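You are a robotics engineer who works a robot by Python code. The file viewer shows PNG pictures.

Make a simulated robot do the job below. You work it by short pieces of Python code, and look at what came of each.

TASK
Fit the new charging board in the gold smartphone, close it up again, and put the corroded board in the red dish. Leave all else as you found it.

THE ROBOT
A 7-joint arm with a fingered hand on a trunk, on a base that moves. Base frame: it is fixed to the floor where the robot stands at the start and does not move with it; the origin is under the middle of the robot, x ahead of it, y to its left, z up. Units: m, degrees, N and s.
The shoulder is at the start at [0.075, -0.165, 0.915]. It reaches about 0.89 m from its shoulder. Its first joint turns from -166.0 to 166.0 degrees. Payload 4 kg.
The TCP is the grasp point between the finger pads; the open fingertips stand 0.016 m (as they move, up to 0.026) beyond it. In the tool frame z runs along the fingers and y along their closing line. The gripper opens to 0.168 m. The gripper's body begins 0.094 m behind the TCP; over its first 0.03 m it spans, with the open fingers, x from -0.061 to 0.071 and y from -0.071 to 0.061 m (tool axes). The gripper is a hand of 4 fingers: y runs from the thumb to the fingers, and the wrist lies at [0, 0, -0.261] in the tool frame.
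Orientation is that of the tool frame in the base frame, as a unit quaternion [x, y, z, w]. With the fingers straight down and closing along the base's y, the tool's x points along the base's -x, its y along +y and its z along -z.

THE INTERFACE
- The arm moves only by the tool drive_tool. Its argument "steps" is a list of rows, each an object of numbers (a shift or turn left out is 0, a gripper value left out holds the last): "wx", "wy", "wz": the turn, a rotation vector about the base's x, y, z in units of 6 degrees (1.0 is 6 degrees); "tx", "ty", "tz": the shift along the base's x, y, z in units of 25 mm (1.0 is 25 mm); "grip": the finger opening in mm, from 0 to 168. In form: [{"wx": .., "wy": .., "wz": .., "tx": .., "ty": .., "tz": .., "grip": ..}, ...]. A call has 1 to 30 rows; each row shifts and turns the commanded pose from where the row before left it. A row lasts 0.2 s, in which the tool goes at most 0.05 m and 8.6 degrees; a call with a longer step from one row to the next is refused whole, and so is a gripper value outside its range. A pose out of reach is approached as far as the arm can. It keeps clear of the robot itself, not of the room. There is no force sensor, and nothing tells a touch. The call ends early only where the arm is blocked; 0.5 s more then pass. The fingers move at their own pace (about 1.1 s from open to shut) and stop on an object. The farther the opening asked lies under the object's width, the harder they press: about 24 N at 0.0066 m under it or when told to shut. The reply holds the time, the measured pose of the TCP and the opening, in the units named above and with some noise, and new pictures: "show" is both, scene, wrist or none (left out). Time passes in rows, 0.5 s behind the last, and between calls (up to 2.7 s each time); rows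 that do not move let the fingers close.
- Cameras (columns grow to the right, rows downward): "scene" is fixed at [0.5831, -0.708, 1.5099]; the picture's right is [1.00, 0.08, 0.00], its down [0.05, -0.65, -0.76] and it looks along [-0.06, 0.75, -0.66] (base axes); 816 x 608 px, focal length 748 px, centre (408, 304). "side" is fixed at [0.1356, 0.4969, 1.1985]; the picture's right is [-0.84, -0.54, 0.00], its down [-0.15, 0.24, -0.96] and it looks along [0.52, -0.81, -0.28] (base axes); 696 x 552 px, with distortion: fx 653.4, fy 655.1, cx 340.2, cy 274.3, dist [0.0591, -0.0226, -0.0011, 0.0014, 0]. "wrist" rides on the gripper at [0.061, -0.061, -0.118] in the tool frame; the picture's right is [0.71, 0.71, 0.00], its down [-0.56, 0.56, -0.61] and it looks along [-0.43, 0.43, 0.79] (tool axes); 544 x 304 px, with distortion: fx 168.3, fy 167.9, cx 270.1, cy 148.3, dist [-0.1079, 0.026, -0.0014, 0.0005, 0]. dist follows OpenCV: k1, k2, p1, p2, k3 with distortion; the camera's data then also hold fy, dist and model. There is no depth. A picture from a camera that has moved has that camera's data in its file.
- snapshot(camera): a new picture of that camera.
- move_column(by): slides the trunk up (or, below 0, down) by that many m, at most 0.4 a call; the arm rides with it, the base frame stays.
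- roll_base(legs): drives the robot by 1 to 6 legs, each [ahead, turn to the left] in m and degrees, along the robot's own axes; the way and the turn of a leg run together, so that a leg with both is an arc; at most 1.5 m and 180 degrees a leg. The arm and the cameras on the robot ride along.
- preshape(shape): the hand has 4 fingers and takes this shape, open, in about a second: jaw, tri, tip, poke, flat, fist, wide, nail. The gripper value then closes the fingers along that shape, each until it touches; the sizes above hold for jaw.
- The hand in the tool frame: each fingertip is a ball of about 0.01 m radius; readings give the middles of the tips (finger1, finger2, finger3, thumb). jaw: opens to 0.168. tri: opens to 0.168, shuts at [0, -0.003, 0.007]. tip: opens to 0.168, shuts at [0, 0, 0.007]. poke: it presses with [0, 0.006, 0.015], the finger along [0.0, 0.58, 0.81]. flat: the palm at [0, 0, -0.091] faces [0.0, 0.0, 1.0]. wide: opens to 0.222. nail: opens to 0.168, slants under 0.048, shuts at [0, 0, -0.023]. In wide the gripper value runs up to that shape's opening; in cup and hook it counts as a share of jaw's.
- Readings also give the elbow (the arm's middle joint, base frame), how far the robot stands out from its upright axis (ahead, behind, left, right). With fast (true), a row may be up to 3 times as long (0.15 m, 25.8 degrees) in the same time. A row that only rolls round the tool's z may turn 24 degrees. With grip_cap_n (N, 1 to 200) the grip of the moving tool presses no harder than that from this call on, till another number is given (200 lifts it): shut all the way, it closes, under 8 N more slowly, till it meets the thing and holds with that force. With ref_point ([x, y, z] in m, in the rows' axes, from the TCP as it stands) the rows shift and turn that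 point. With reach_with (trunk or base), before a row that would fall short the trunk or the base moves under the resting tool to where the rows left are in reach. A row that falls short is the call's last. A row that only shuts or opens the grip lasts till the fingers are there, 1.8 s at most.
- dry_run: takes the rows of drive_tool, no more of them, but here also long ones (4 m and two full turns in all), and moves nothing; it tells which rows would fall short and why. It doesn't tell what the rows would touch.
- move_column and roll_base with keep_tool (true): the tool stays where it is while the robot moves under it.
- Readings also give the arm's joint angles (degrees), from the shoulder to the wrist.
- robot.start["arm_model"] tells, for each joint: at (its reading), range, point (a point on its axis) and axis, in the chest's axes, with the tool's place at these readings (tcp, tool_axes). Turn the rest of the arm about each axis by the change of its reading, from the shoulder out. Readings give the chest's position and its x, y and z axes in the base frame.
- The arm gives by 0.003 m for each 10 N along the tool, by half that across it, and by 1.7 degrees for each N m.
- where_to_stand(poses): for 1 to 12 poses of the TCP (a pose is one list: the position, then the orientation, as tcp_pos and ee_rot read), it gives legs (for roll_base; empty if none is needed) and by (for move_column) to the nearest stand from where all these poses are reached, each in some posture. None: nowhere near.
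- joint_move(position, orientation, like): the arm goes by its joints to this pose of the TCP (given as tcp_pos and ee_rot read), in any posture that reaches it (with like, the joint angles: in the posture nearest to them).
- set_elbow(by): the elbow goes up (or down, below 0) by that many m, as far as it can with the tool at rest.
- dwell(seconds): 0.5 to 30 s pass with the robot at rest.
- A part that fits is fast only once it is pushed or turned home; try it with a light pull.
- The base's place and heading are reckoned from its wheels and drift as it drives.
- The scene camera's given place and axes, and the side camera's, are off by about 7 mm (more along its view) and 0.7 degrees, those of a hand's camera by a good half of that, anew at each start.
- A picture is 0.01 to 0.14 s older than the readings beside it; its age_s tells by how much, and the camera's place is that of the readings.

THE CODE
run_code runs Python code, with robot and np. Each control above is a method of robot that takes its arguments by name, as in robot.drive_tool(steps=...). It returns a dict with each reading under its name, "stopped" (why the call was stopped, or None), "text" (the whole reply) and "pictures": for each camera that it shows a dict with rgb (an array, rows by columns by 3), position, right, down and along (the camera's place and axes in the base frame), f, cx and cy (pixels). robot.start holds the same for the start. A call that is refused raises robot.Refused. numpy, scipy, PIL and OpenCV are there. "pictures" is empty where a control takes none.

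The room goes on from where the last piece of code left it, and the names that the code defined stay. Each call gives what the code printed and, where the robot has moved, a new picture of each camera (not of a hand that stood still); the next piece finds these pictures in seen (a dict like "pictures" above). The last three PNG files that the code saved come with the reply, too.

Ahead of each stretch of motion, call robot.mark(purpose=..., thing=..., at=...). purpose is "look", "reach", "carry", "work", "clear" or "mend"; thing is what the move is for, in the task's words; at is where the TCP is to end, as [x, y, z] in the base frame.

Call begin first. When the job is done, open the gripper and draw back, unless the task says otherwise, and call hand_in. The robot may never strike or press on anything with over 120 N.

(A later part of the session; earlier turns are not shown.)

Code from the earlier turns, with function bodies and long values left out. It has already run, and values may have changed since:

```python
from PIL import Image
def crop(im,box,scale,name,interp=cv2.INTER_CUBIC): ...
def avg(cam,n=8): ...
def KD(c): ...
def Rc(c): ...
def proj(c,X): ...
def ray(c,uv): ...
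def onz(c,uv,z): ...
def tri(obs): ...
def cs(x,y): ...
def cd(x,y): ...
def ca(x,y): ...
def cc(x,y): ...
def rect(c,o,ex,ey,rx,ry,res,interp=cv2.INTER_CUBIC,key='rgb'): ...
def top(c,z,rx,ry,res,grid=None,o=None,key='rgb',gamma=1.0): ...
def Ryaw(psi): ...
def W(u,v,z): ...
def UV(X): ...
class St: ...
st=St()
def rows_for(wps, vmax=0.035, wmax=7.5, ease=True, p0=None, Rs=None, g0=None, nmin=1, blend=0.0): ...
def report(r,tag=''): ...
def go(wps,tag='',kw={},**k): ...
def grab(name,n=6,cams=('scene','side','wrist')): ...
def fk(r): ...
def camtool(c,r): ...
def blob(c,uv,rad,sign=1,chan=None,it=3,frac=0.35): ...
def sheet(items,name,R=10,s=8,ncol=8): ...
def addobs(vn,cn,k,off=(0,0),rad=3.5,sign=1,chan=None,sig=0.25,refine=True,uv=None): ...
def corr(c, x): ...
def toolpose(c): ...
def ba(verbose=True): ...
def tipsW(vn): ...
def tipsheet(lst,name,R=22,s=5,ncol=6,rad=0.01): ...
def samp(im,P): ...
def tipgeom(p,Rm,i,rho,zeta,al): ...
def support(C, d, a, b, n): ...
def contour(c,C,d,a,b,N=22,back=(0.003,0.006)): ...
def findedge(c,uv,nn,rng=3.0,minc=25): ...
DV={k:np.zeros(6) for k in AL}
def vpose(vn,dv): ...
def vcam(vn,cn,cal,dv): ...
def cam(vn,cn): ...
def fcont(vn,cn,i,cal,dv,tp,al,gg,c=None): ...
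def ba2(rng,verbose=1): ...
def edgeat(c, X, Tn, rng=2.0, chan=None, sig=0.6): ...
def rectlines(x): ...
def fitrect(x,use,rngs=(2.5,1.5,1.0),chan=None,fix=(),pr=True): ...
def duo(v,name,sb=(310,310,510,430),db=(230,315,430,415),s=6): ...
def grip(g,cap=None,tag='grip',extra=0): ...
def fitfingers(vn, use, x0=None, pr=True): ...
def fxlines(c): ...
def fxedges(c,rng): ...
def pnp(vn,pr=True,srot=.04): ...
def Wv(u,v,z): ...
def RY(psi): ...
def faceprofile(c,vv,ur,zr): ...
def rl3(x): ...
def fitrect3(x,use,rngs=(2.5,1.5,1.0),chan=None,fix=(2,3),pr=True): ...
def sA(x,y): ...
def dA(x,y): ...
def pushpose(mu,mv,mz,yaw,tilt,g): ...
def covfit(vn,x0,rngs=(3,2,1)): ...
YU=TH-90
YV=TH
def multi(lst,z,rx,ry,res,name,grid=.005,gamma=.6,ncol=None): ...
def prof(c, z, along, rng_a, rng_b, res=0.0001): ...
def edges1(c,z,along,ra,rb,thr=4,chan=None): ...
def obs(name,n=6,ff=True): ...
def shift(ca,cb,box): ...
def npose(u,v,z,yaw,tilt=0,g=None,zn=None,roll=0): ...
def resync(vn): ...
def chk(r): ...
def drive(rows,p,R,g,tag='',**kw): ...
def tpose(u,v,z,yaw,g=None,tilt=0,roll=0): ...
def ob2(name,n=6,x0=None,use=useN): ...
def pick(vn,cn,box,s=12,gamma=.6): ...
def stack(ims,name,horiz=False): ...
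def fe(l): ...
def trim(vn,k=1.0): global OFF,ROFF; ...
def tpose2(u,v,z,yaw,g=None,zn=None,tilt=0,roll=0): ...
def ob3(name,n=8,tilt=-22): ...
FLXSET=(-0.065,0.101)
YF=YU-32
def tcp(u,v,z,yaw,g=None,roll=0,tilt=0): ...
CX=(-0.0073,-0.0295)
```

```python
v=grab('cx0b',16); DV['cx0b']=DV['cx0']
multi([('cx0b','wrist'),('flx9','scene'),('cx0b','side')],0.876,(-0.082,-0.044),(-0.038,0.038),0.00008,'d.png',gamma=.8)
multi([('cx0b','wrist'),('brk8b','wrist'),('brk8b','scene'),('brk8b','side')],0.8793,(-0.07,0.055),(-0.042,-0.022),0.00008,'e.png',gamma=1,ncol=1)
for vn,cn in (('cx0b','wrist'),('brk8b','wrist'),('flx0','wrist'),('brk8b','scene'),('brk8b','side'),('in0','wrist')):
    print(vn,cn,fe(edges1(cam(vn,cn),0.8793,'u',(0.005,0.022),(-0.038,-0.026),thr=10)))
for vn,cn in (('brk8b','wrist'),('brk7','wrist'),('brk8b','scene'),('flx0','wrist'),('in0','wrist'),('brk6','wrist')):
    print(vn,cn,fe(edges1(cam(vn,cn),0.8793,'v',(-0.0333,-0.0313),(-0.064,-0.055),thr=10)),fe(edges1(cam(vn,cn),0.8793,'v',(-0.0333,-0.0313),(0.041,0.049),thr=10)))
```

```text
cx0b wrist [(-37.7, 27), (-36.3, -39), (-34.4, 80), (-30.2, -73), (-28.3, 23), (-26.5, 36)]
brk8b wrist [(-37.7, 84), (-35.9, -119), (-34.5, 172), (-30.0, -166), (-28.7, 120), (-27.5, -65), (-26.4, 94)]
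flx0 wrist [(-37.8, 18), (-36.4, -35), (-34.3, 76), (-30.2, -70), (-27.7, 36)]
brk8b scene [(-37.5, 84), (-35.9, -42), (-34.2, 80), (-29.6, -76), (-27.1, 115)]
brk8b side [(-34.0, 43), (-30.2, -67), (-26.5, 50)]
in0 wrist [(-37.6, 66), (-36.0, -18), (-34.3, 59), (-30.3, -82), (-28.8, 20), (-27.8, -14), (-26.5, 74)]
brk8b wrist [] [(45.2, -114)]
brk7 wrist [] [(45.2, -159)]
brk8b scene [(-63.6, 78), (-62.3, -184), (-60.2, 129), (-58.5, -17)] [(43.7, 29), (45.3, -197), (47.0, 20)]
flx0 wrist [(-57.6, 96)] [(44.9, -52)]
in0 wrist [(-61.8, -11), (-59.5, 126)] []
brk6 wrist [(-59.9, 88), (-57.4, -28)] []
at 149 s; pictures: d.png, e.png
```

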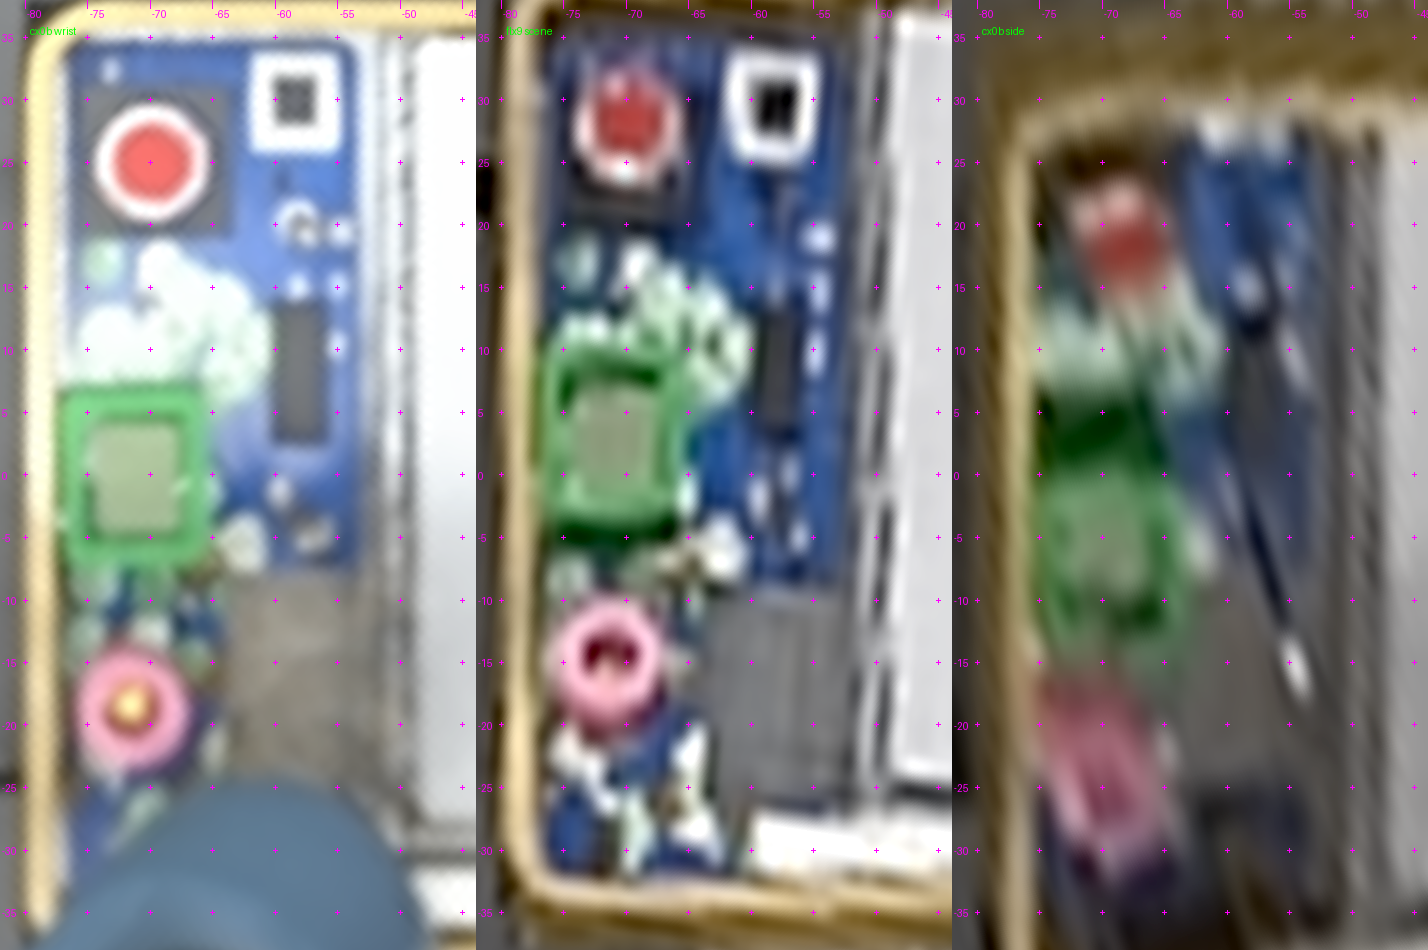

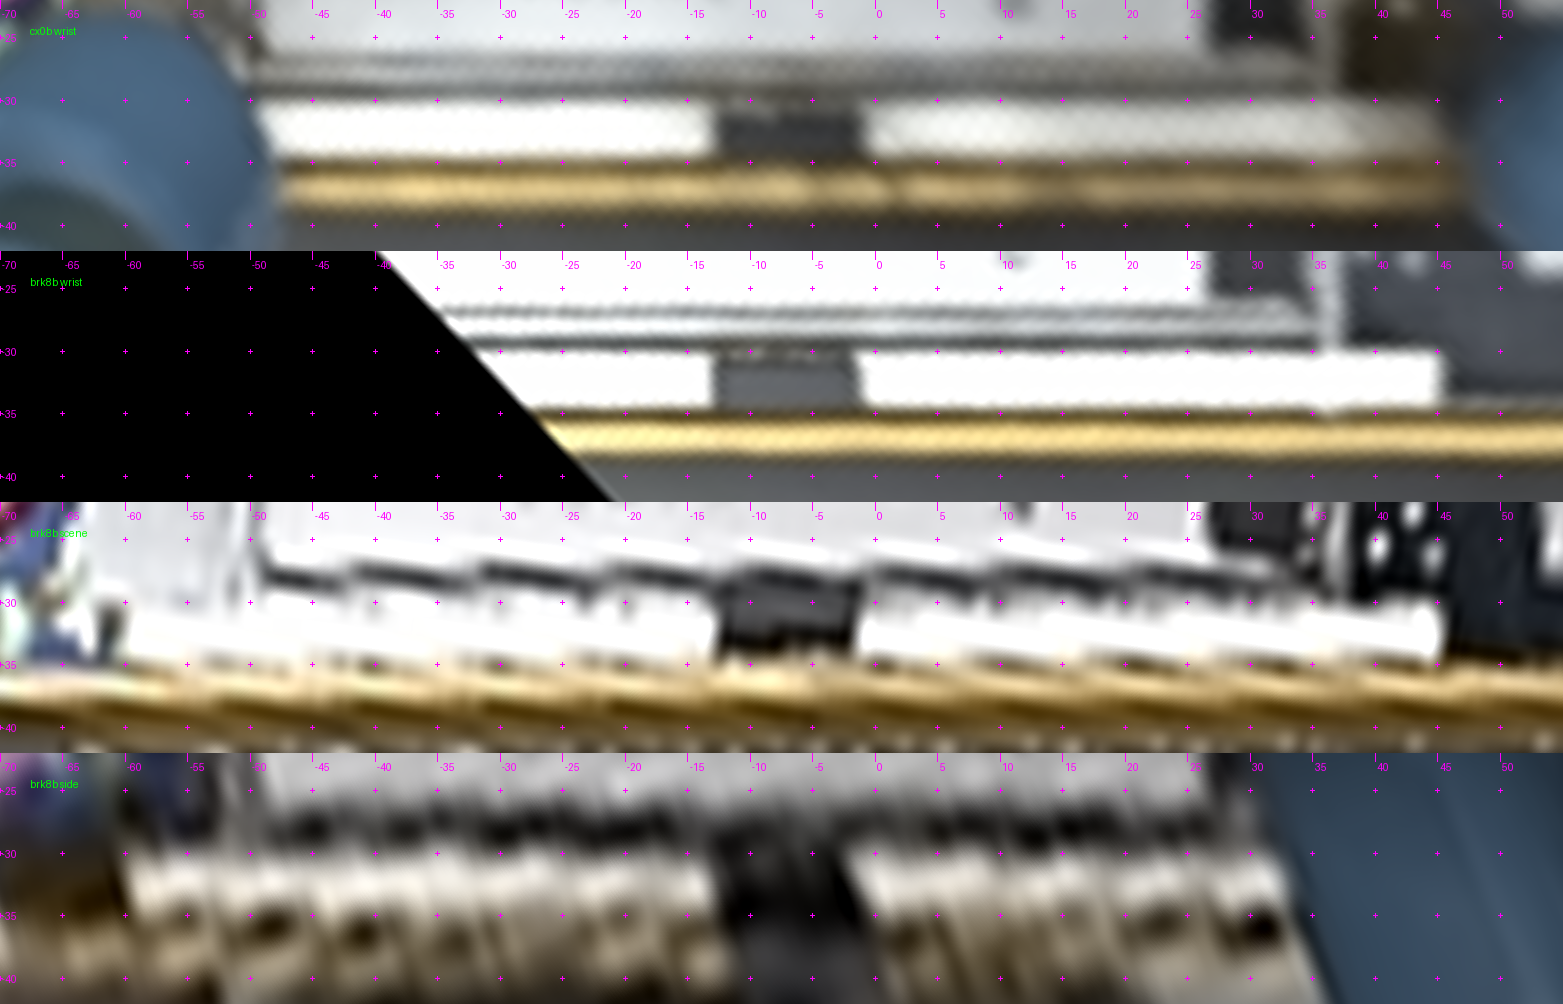

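```python
trim('cx0',0.7)
go([tcp(-0.0073,-0.0293,0.8953,YU)],'down',nmin=4)
v=ob3('cx1')
```

```text
OFF [-0.99  0.31  1.64] [0.06 0.12 0.01]
down t 150.5 stop None uvz [ -7.6 -30.5 894.4] err [ 0.64 -1.49 -2.54] rot [0.15 0.15 0.05] open 0.087
   tips [[124.7, 0.5, -12.7], [0.0, 53.6, 6.8], [-124.0, 0.5, -13.1], [-0.1, -52.4, 6.9]]
   j [4.8, 16.8, 3.8, 113.2, -0.4, 63.3, -34.1]
cx1 n [('+u', 10), ('-u', 18), ('+v', 17), ('-v', 16)] rms 0.11 dv [ 0.   -0.    0.01] [-1.8 -0.  -1.6] sd [0.08 0.07 0.15] 
    TCP [ -7.18 -29.52 895.1 ] -cmd [ 1.11 -0.53 -1.83] rot [0.13 0.04 0.07]
cx1 1 rho 56.0 zeta 6.5 tilt -16.8 n 42 rms 0.27 read [ 0.  53.6  6.8] C [ 48.9 -29.4 888.5]
cx1 3 rho 55.7 zeta 6.7 tilt -16.9 n 44 rms 0.30 read [ -0.1 -52.4   6.9] C [-62.9 -29.6 888.5]
at 150 s; pictures: scene, wrist, side
```

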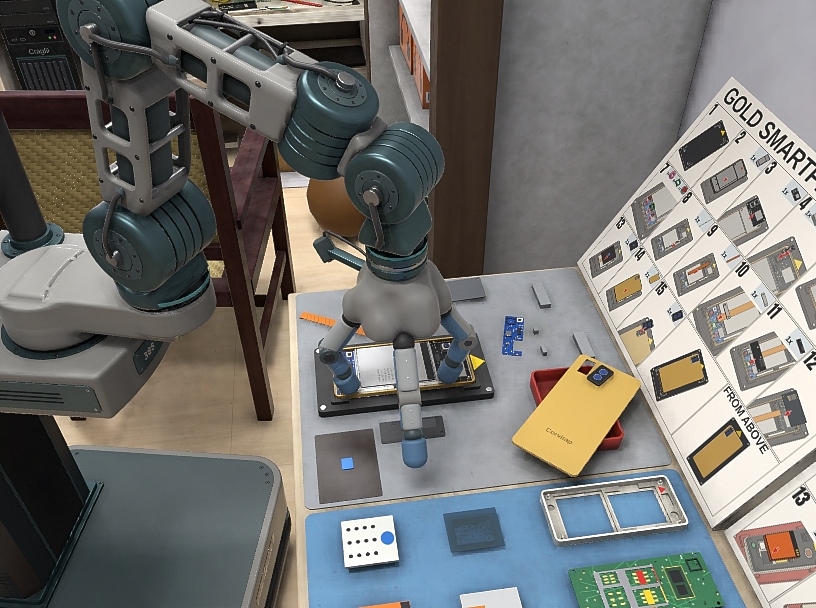

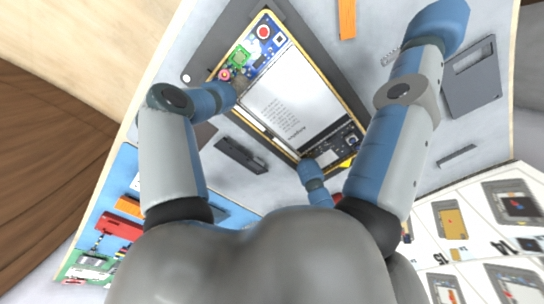

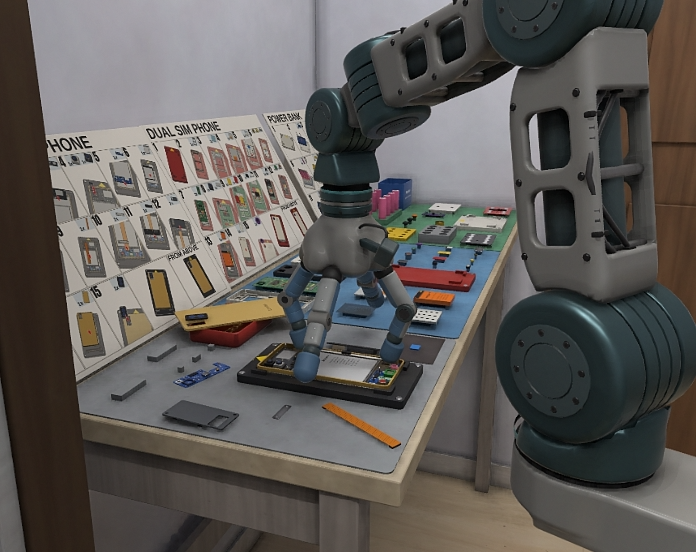

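```python
grip(76,cap=6,extra=1)
robot.mark(purpose='work',thing='white antenna lead',at=list(st.p+np.array([0,0,0.0035])))
rows,p,R,g=rows_for([(st.p+np.array([0,0,0.0035]),None,None)],nmin=4)
r=drive([dict(tx=0.)]+rows,p,R,g,'pull',grip_cap_n=10)
v=ob3('cx2')
Image.fromarray(np.vstack([pick('cx2','scene',(310,330,490,410),9,gamma=.7),pick('cx2','side',(240,325,420,400),9,gamma=.7)])).save('e.png')
```

```text
grip t 151.4 stop None uvz [ -7.9 -30.3 894.7] err [ 0.37 -1.33 -2.24] rot [0.15 0.15 0.05] open 0.0797
   tips [[116.9, -0.2, -7.3], [0.3, 49.2, 6.7], [-117.3, 0.8, -7.0], [0.0, -49.3, 6.8]]
   j [4.8, 16.8, 3.7, 113.3, -0.5, 63.3, -34.1]
pull t 152.6 stop None uvz [ -6.2 -28.8 897.5] err [ 2.06  0.24 -2.94] rot [0.15 0.15 0.05] open 0.0794
   tips [[97.3, -1.0, 5.3], [0.0, 49.4, 6.9], [-97.3, -0.3, 4.6], [0.0, -49.3, 6.8]]
   j [4.8, 16.8, 3.5, 112.9, -0.5, 63.9, -34.0]
cx2 n [('+u', 9), ('-u', 18), ('+v', 12), ('-v', 14)] rms 0.11 dv [ 0.   -0.01  0.01] [ 0.1 -1.4 -0.4] sd [0.08 0.08 0.16] 
    TCP [ -7.43 -29.34 898.29] -cmd [ 0.86 -0.35 -2.14] rot [0.15 0.08 0.04]
cx2 1 rho 52.5 zeta 6.9 tilt -13.7 n 46 rms 0.36 read [ 0.  49.4  6.9] C [ 45.1 -29.3 891.2]
cx2 3 rho 51.8 zeta 7.1 tilt -25.1 n 59 rms 0.25 read [  0.  -49.3   6.8] C [-59.2 -29.4 891.4]
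at 153 s; pictures: scene, wrist, side, e.png
```

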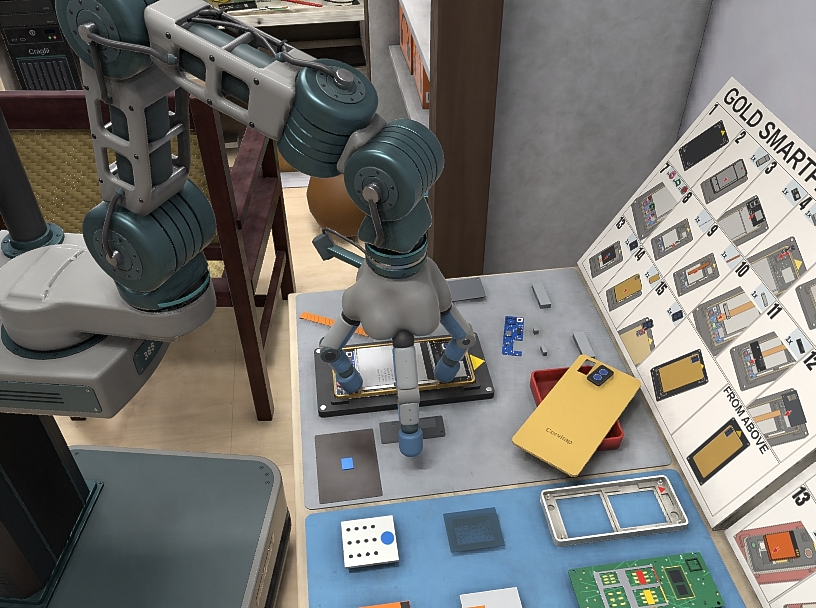

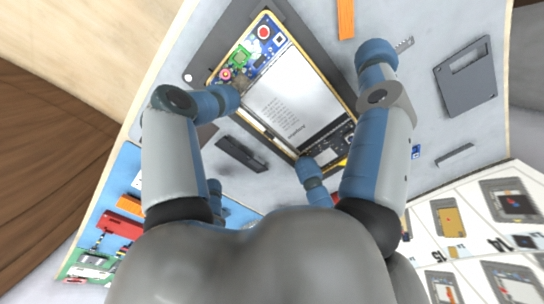

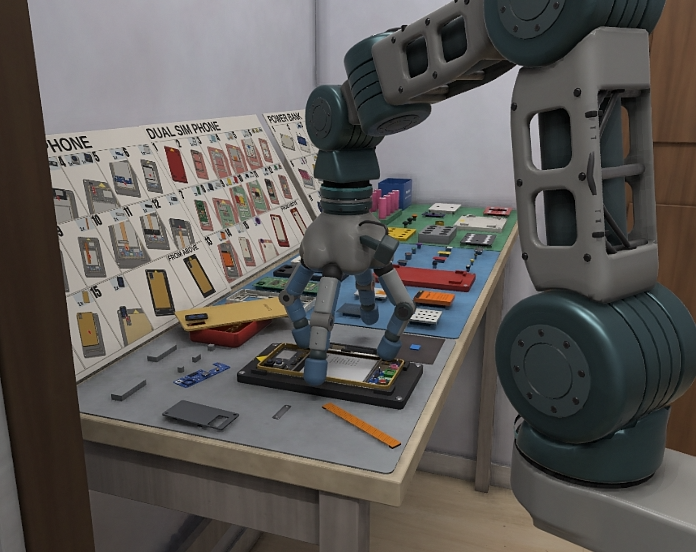

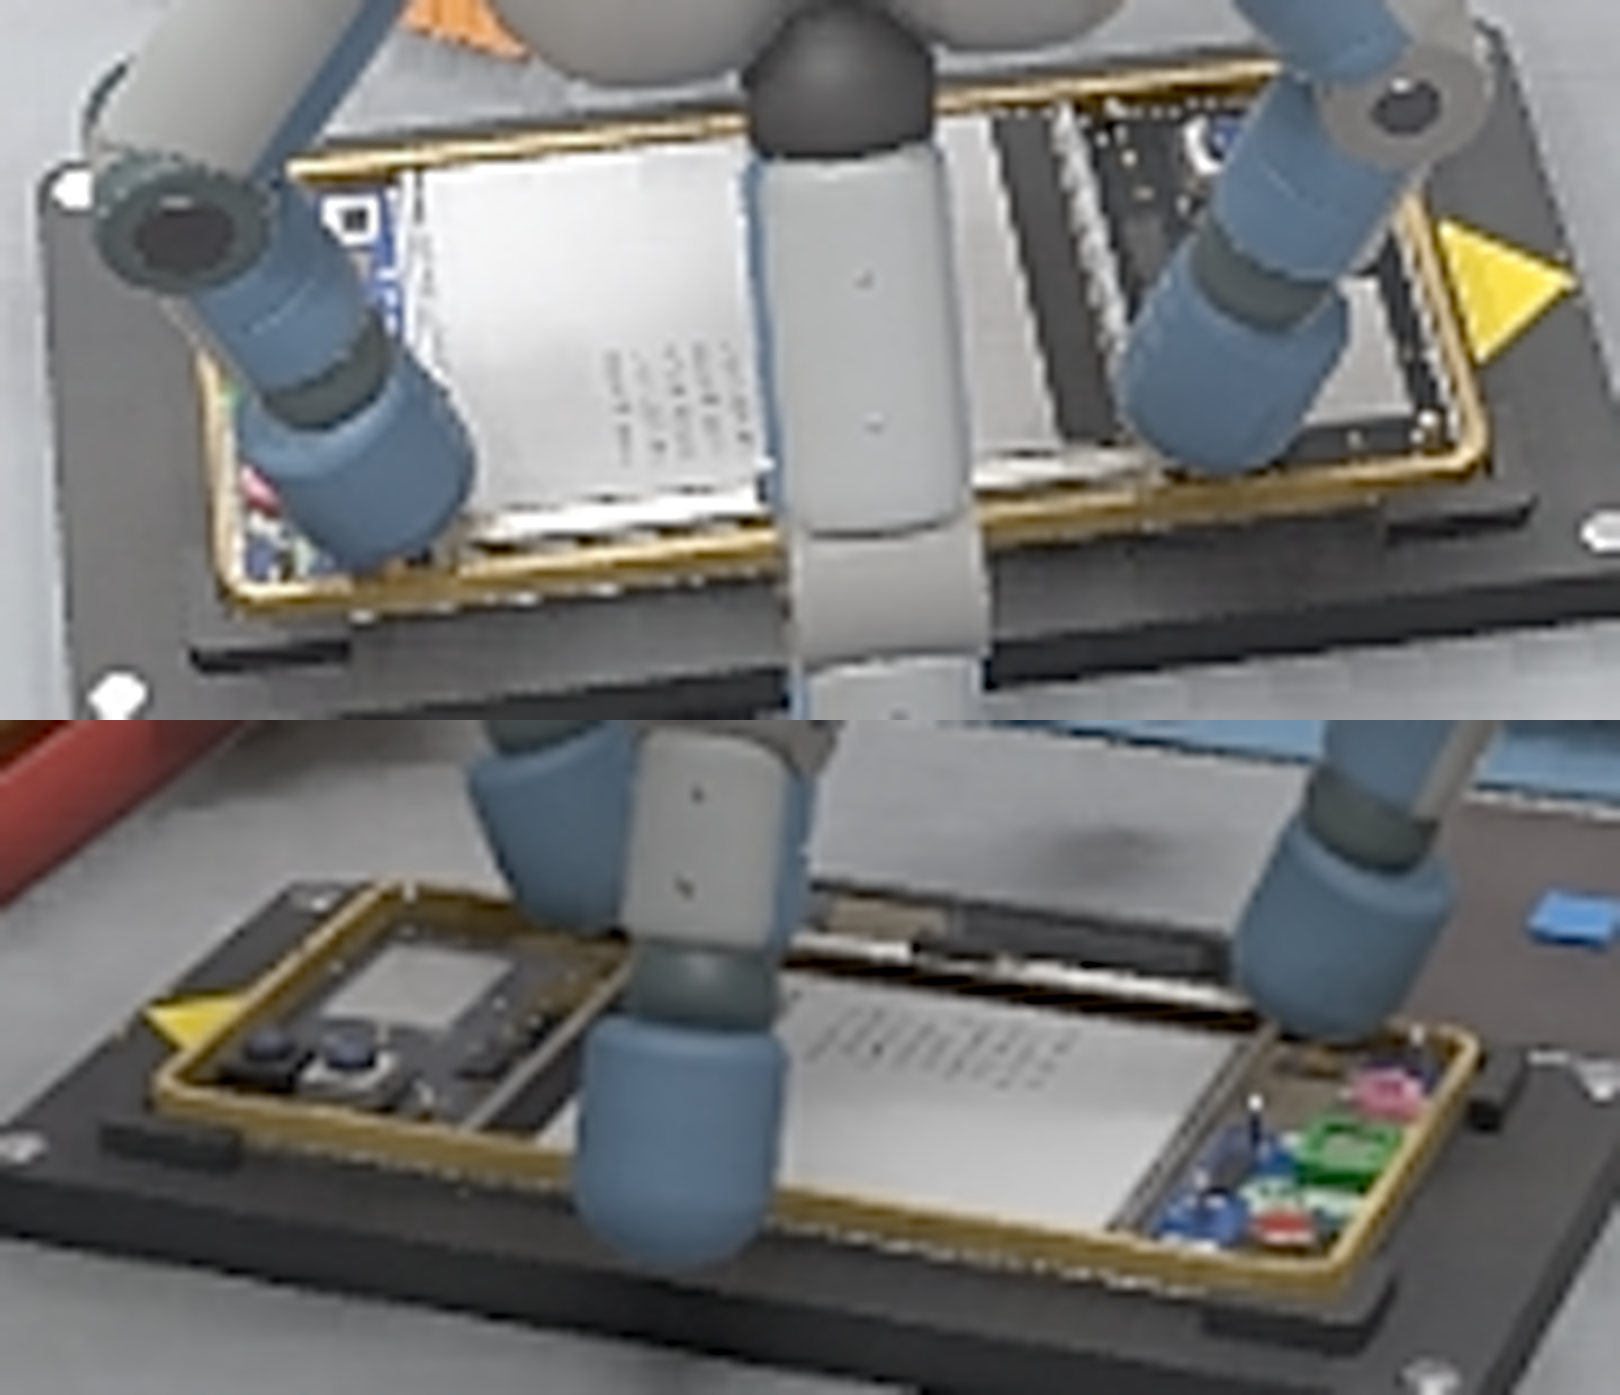

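```python
Image.fromarray(np.hstack([pick(v,'side',(365,345,410,392),20,gamma=.7) for v in ('cx1','cx2')])).save('e.png')
multi([('cx1','wrist'),('cx2','wrist'),('cx1','scene'),('cx2','scene')],0.876,(-0.082,-0.044),(-0.038,0.038),0.00009,'d.png',gamma=.8)
```

```text
at 153 s; pictures: e.png, d.png
```

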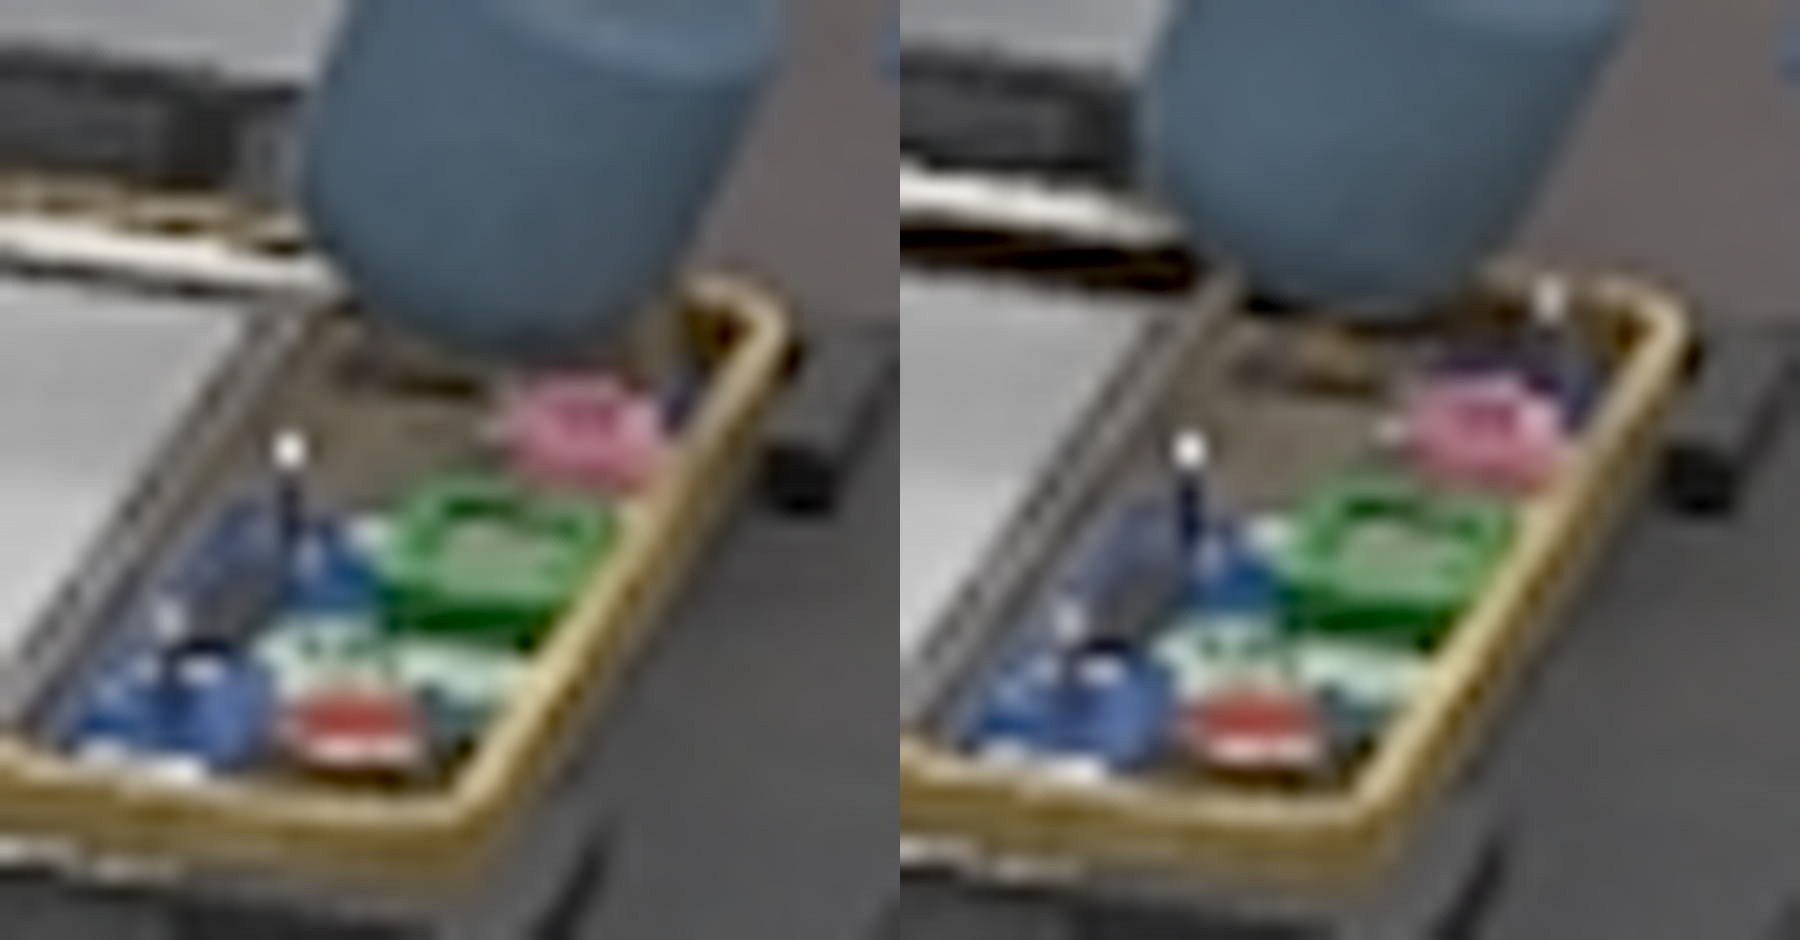

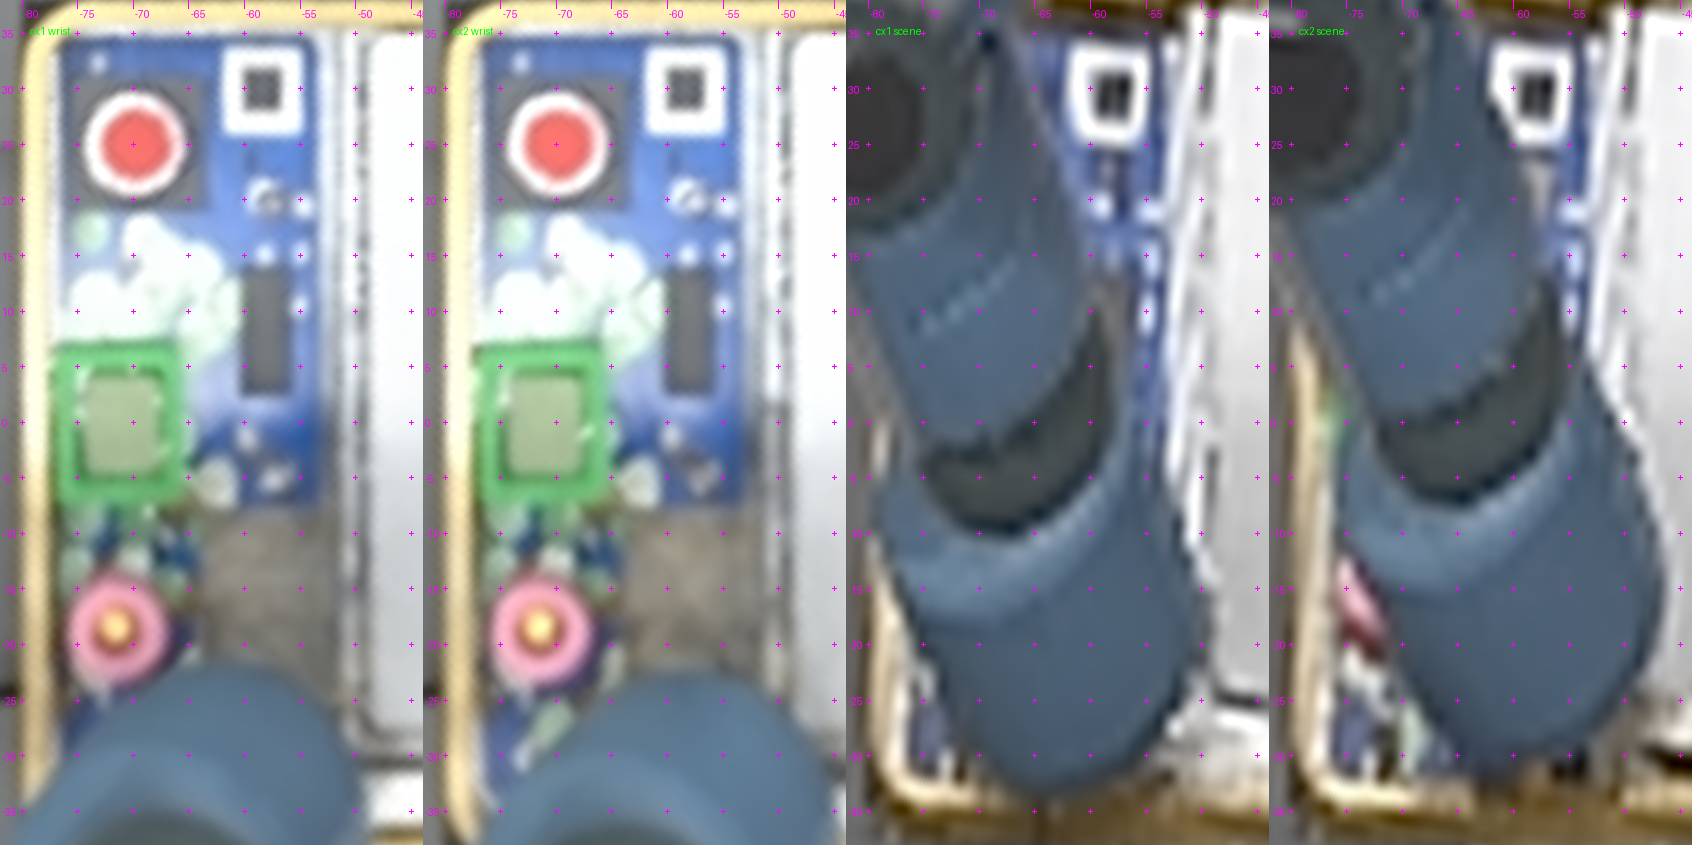

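```python
CXSET=(-0.062,0.128)
robot.mark(purpose='carry',thing='white antenna lead',at=list(tcp(*CXSET,0.880,YF)[0]))
go([tcp(-0.0073,-0.028,0.908,YU),tcp(-0.012,-0.012,0.913,YU-3),tcp(-0.058,0.120,0.910,YF+1),tcp(*CXSET,0.897,YF),tcp(*CXSET,0.884,YF)],'carry',kw=dict(grip_cap_n=6),vmax=0.018,wmax=5)
v=ob3('cx3')
Image.fromarray(np.vstack([pick('cx3','scene',(280,280,400,350),12,gamma=.7),pick('cx3','side',(290,395,410,465),12,gamma=.7)])).save('e.png')
```

```text
carry t 155.6 stop None uvz [-62.7 126.2 882.9] err [ 0.29 -2.16 -2.74] rot [0.15 0.18 0.01] open 0.08
   tips [[97.3, -1.0, 5.3], [0.0, 49.4, 6.9], [-97.3, -0.3, 4.6], [-0.3, -48.9, 5.8]]
   j [-15.7, 25.0, -17.3, 137.1, -0.1, 60.5, 9.9]
cx3 n [('+u', 1), ('+v', 14), ('-v', 2)] rms 0.18 dv [ 0.  0. -0.] [-0.2 -0.2 -0.4] sd [0.77 0.57 0.49] 
    TCP [-60.23 127.88 883.9 ] -cmd [ 2.77 -0.43 -1.74] rot [0.04 0.23 0.09]
cx3 1 rho 52.8 zeta 7.8 tilt -16.7 n 39 rms 0.41 read [ 0.  49.4  6.9] C [-15.4 100.  875.8]
cx3 3 rho 51.5 zeta 7.8 tilt -25.7 n 32 rms 0.26 read [ -0.3 -48.9   5.8] C [-104.   155.1  876.4]
at 156 s; pictures: scene, wrist, side, e.png
```

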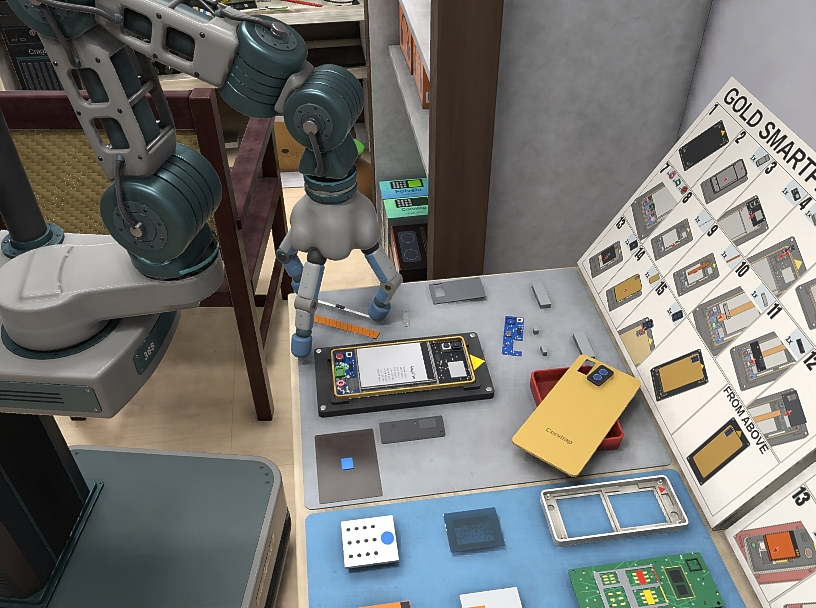

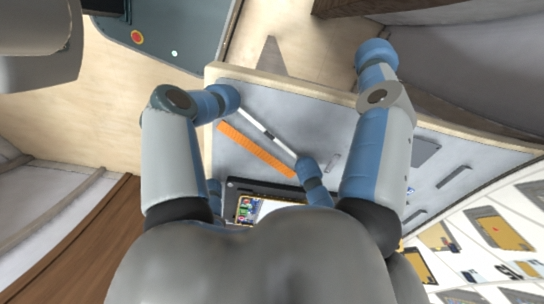

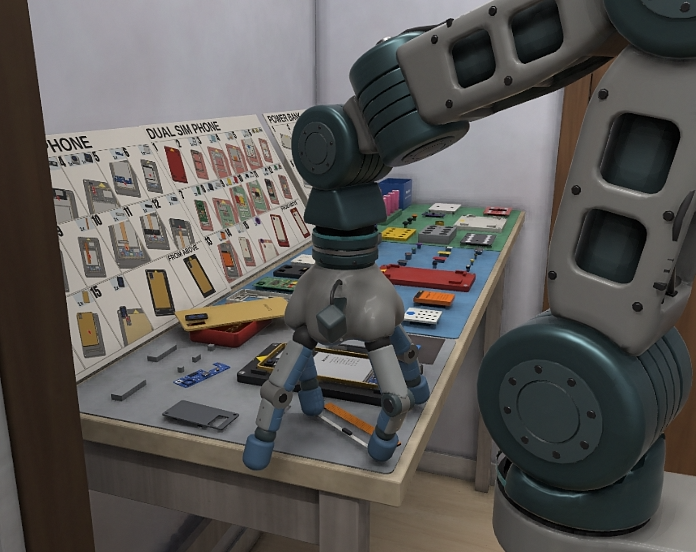

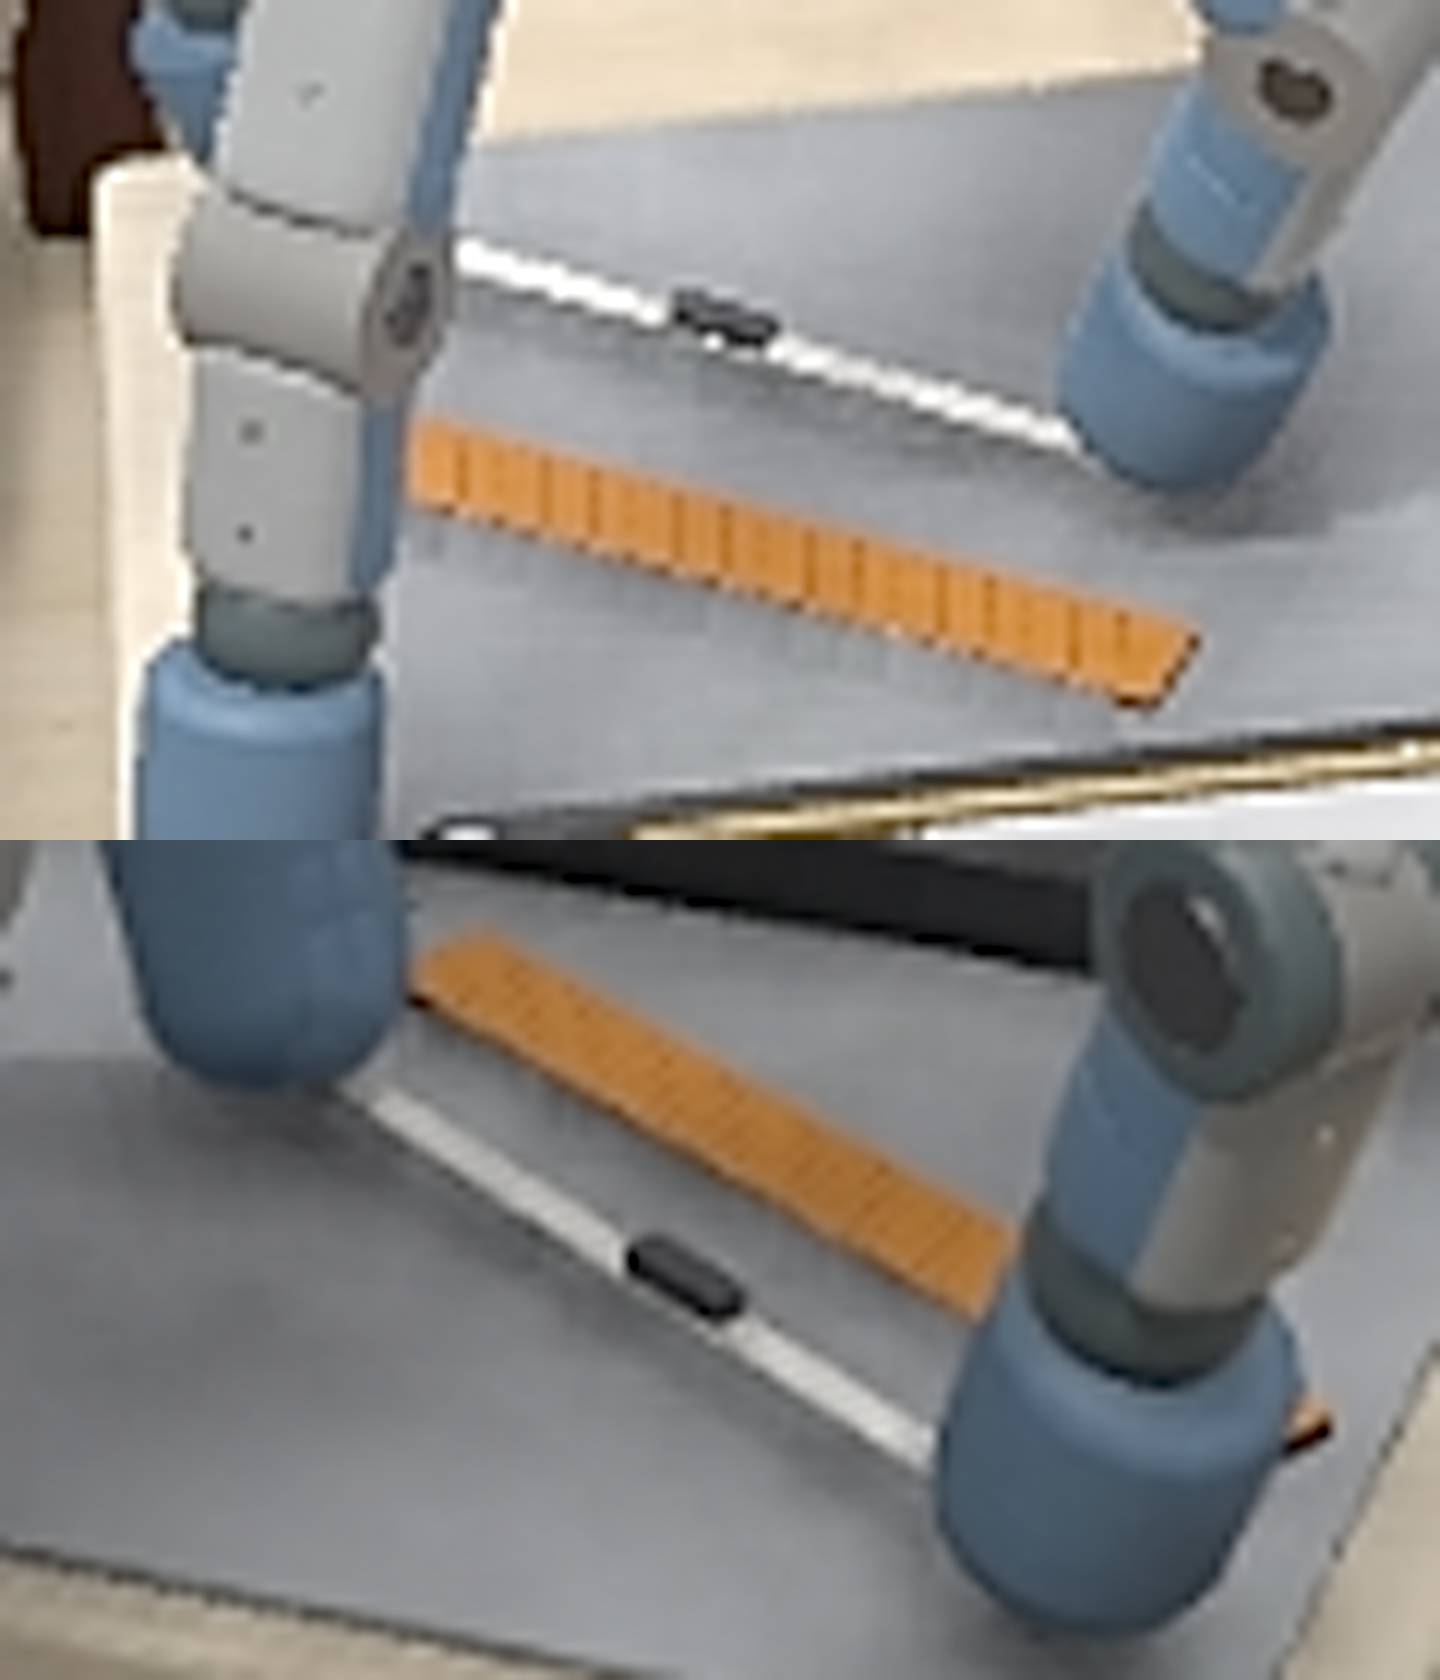

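```python
go([(st.p+np.array([0,0,-0.0030]),None,None)],'set',nmin=3)
robot.mark(purpose='clear',thing='white antenna lead',at=list(tcp(*CXSET,0.905,YF)[0]))
grip(87,extra=1)
v=grab('cx4',4)
OB=(-0.0705,0.0115)
robot.mark(purpose='reach',thing='corroded charging board',at=list(tcp(*OB,0.8957,YV)[0]))
go([tcp(*CXSET,0.900,YF),tcp(-0.063,0.112,0.918,YF+10,80),tcp(-0.070,0.018,0.916,YV-3,21.5),tcp(*OB,0.903,YV,21.5)],'toboard',vmax=0.025,kw=dict(grip_cap_n=12))
v=ob3('ob0',12,-38)
```

```text
set t 156.6 stop None uvz [-62.7 127.3 881.4] err [ 0.34 -1.04 -1.24] rot [0.06 0.11 0.17] open 0.08
   tips [[97.3, -1.0, 5.3], [0.0, 49.4, 6.9], [-97.3, -0.3, 4.6], [-0.3, -48.9, 5.8]]
   j [-15.7, 25.0, -17.0, 137.4, -0.1, 59.9, 9.9]
grip t 157.5 stop None uvz [-62.7 127.4 881.4] err [ 0.27 -0.92 -1.24] rot [0.06 0.11 0.17] open 0.087
   tips [[123.0, -0.1, -11.9], [-0.2, 53.6, 7.3], [-124.4, 0.2, -12.5], [0.1, -53.6, 6.4]]
   j [-15.7, 25.0, -17.1, 137.5, -0.1, 59.9, 9.9]
toboard t 162.3 stop None uvz [-70.6  10.9 903.1] err [ 0.94 -0.87 -1.54] rot [ 0.14  0.14 -0.03] open 0.025
   tips [[123.0, -0.1, -11.9], [0.4, 16.2, 4.4], [-122.4, 0.3, -11.3], [0.7, -19.3, 4.9]]
   j [18.9, -6.2, -14.0, 130.0, -0.4, 64.2, -115.0]
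ob0 n [('-u', 25), ('+v', 20), ('-v', 11)] rms 0.13 dv [-0.    0.01 -0.01] [-0.9 -0.9 -0.3] sd [0.09 0.14 0.29] 
    TCP [-70.94  11.22 902.9 ] -cmd [ 0.56 -0.59 -1.74] rot [ 0.1  -0.04 -0.08]
ob0 1 rho 20.0 zeta 5.6 tilt -38.1 n 14 rms 0.24 read [ 0.4 16.2  4.4] C [-70.9  31.2 897.3]
ob0 3 rho 22.1 zeta 5.7 tilt -33.9 n 39 rms 0.30 read [  0.7 -19.3   4.9] C [-71.  -10.9 897.1]
at 162 s; pictures: scene, wrist, side
```

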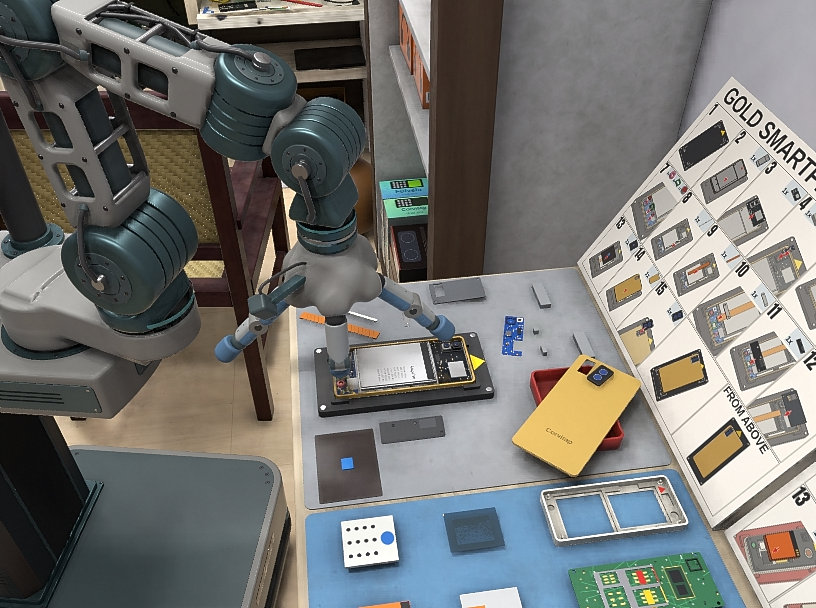

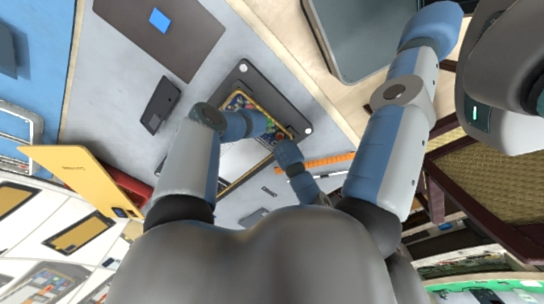

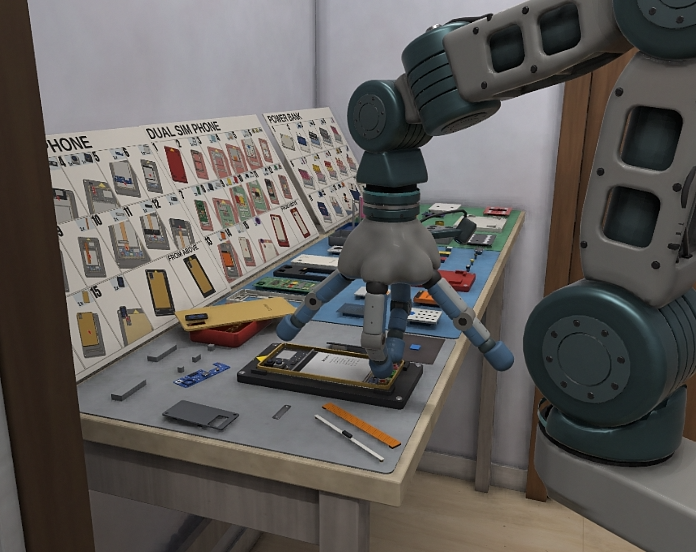

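```python
trim('ob0',0.8)
go([tcp(*OB,0.8957,YV)],'down',nmin=5)
v=ob3('ob1',10,-38)
```

```text
OFF [-0.64  0.53  1.72] [-0.1   0.04  0.08]
down t 163.6 stop None uvz [-70.9  11.8 896.5] err [ 0.28 -0.2  -0.92] rot [ 0.3   0.21 -0.21] open 0.0221
   tips [[123.4, 0.1, -13.3], [-0.4, 20.2, 6.1], [-124.1, 0.2, -13.0], [0.0, -20.1, 7.0]]
   j [18.8, -6.2, -13.3, 130.8, -0.3, 62.7, -114.9]
ob1 n [('-u', 25), ('+v', 21), ('-v', 11)] rms 0.08 dv [-0.  0. -0.] [ 0.2 -1.  -0.6] sd [0.09 0.12 0.26] 
    TCP [-69.97  11.35 896.33] -cmd [ 1.17 -0.68 -1.09] rot [ 0.17  0.13 -0.31]
ob1 1 rho 21.9 zeta 6.1 tilt -56.4 n 11 rms 0.28 read [-0.4 20.2  6.1] C [-69.9  33.3 890.3]
ob1 3 rho 23.3 zeta 7.6 tilt -29.1 n 42 rms 0.23 read [  0.  -20.1   7. ] C [-70.1 -11.9 888.7]
at 164 s; pictures: scene, wrist, side
```

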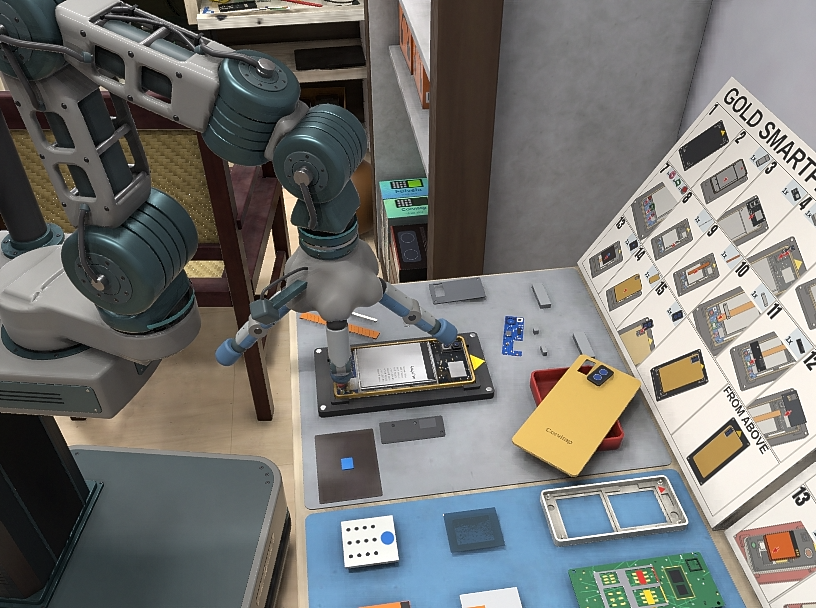

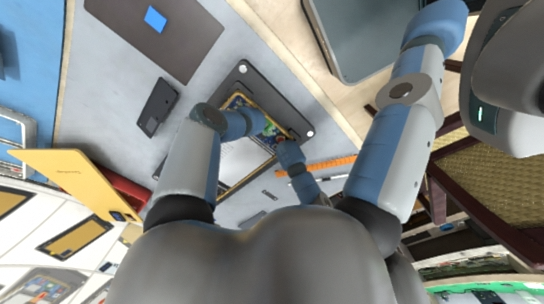

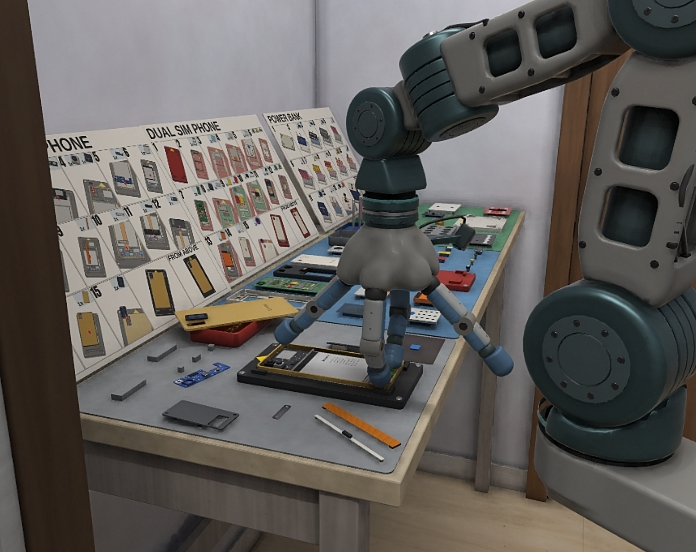

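```python
grip(11,cap=6,extra=1)
v=ob3('ob2',10,-38)
```

```text
grip t 164.9 stop None uvz [-69.7  10.6 896.7] err [ 1.45 -1.39 -0.72] rot [ 0.41  0.23 -0.21] open 0.0183
   tips [[110.1, -0.4, -1.2], [0.3, 17.3, 6.0], [-111.1, -0.1, -2.5], [-0.1, -17.3, 5.3]]
   j [18.9, -6.2, -13.3, 130.7, -0.4, 62.9, -114.9]
ob2 n [('+u', 1), ('-u', 25), ('+v', 19), ('-v', 17)] rms 0.16 dv [-0.    0.01 -0.01] [ 0.2 -1.1 -1.5] sd [0.09 0.12 0.25] 
    TCP [-70.08  11.17 897.24] -cmd [ 1.07 -0.86 -0.17] rot [ 0.48  0.13 -0.26]
ob2 1 rho 19.8 zeta 6.9 tilt -23.5 n 15 rms 0.33 read [ 0.3 17.3  6. ] C [-70.   31.  890.5]
ob2 3 rho 20.2 zeta 7.2 tilt -33.1 n 42 rms 0.28 read [ -0.1 -17.3   5.3] C [-70.1  -9.  889.9]
at 180 s; pictures: scene, wrist, side
```

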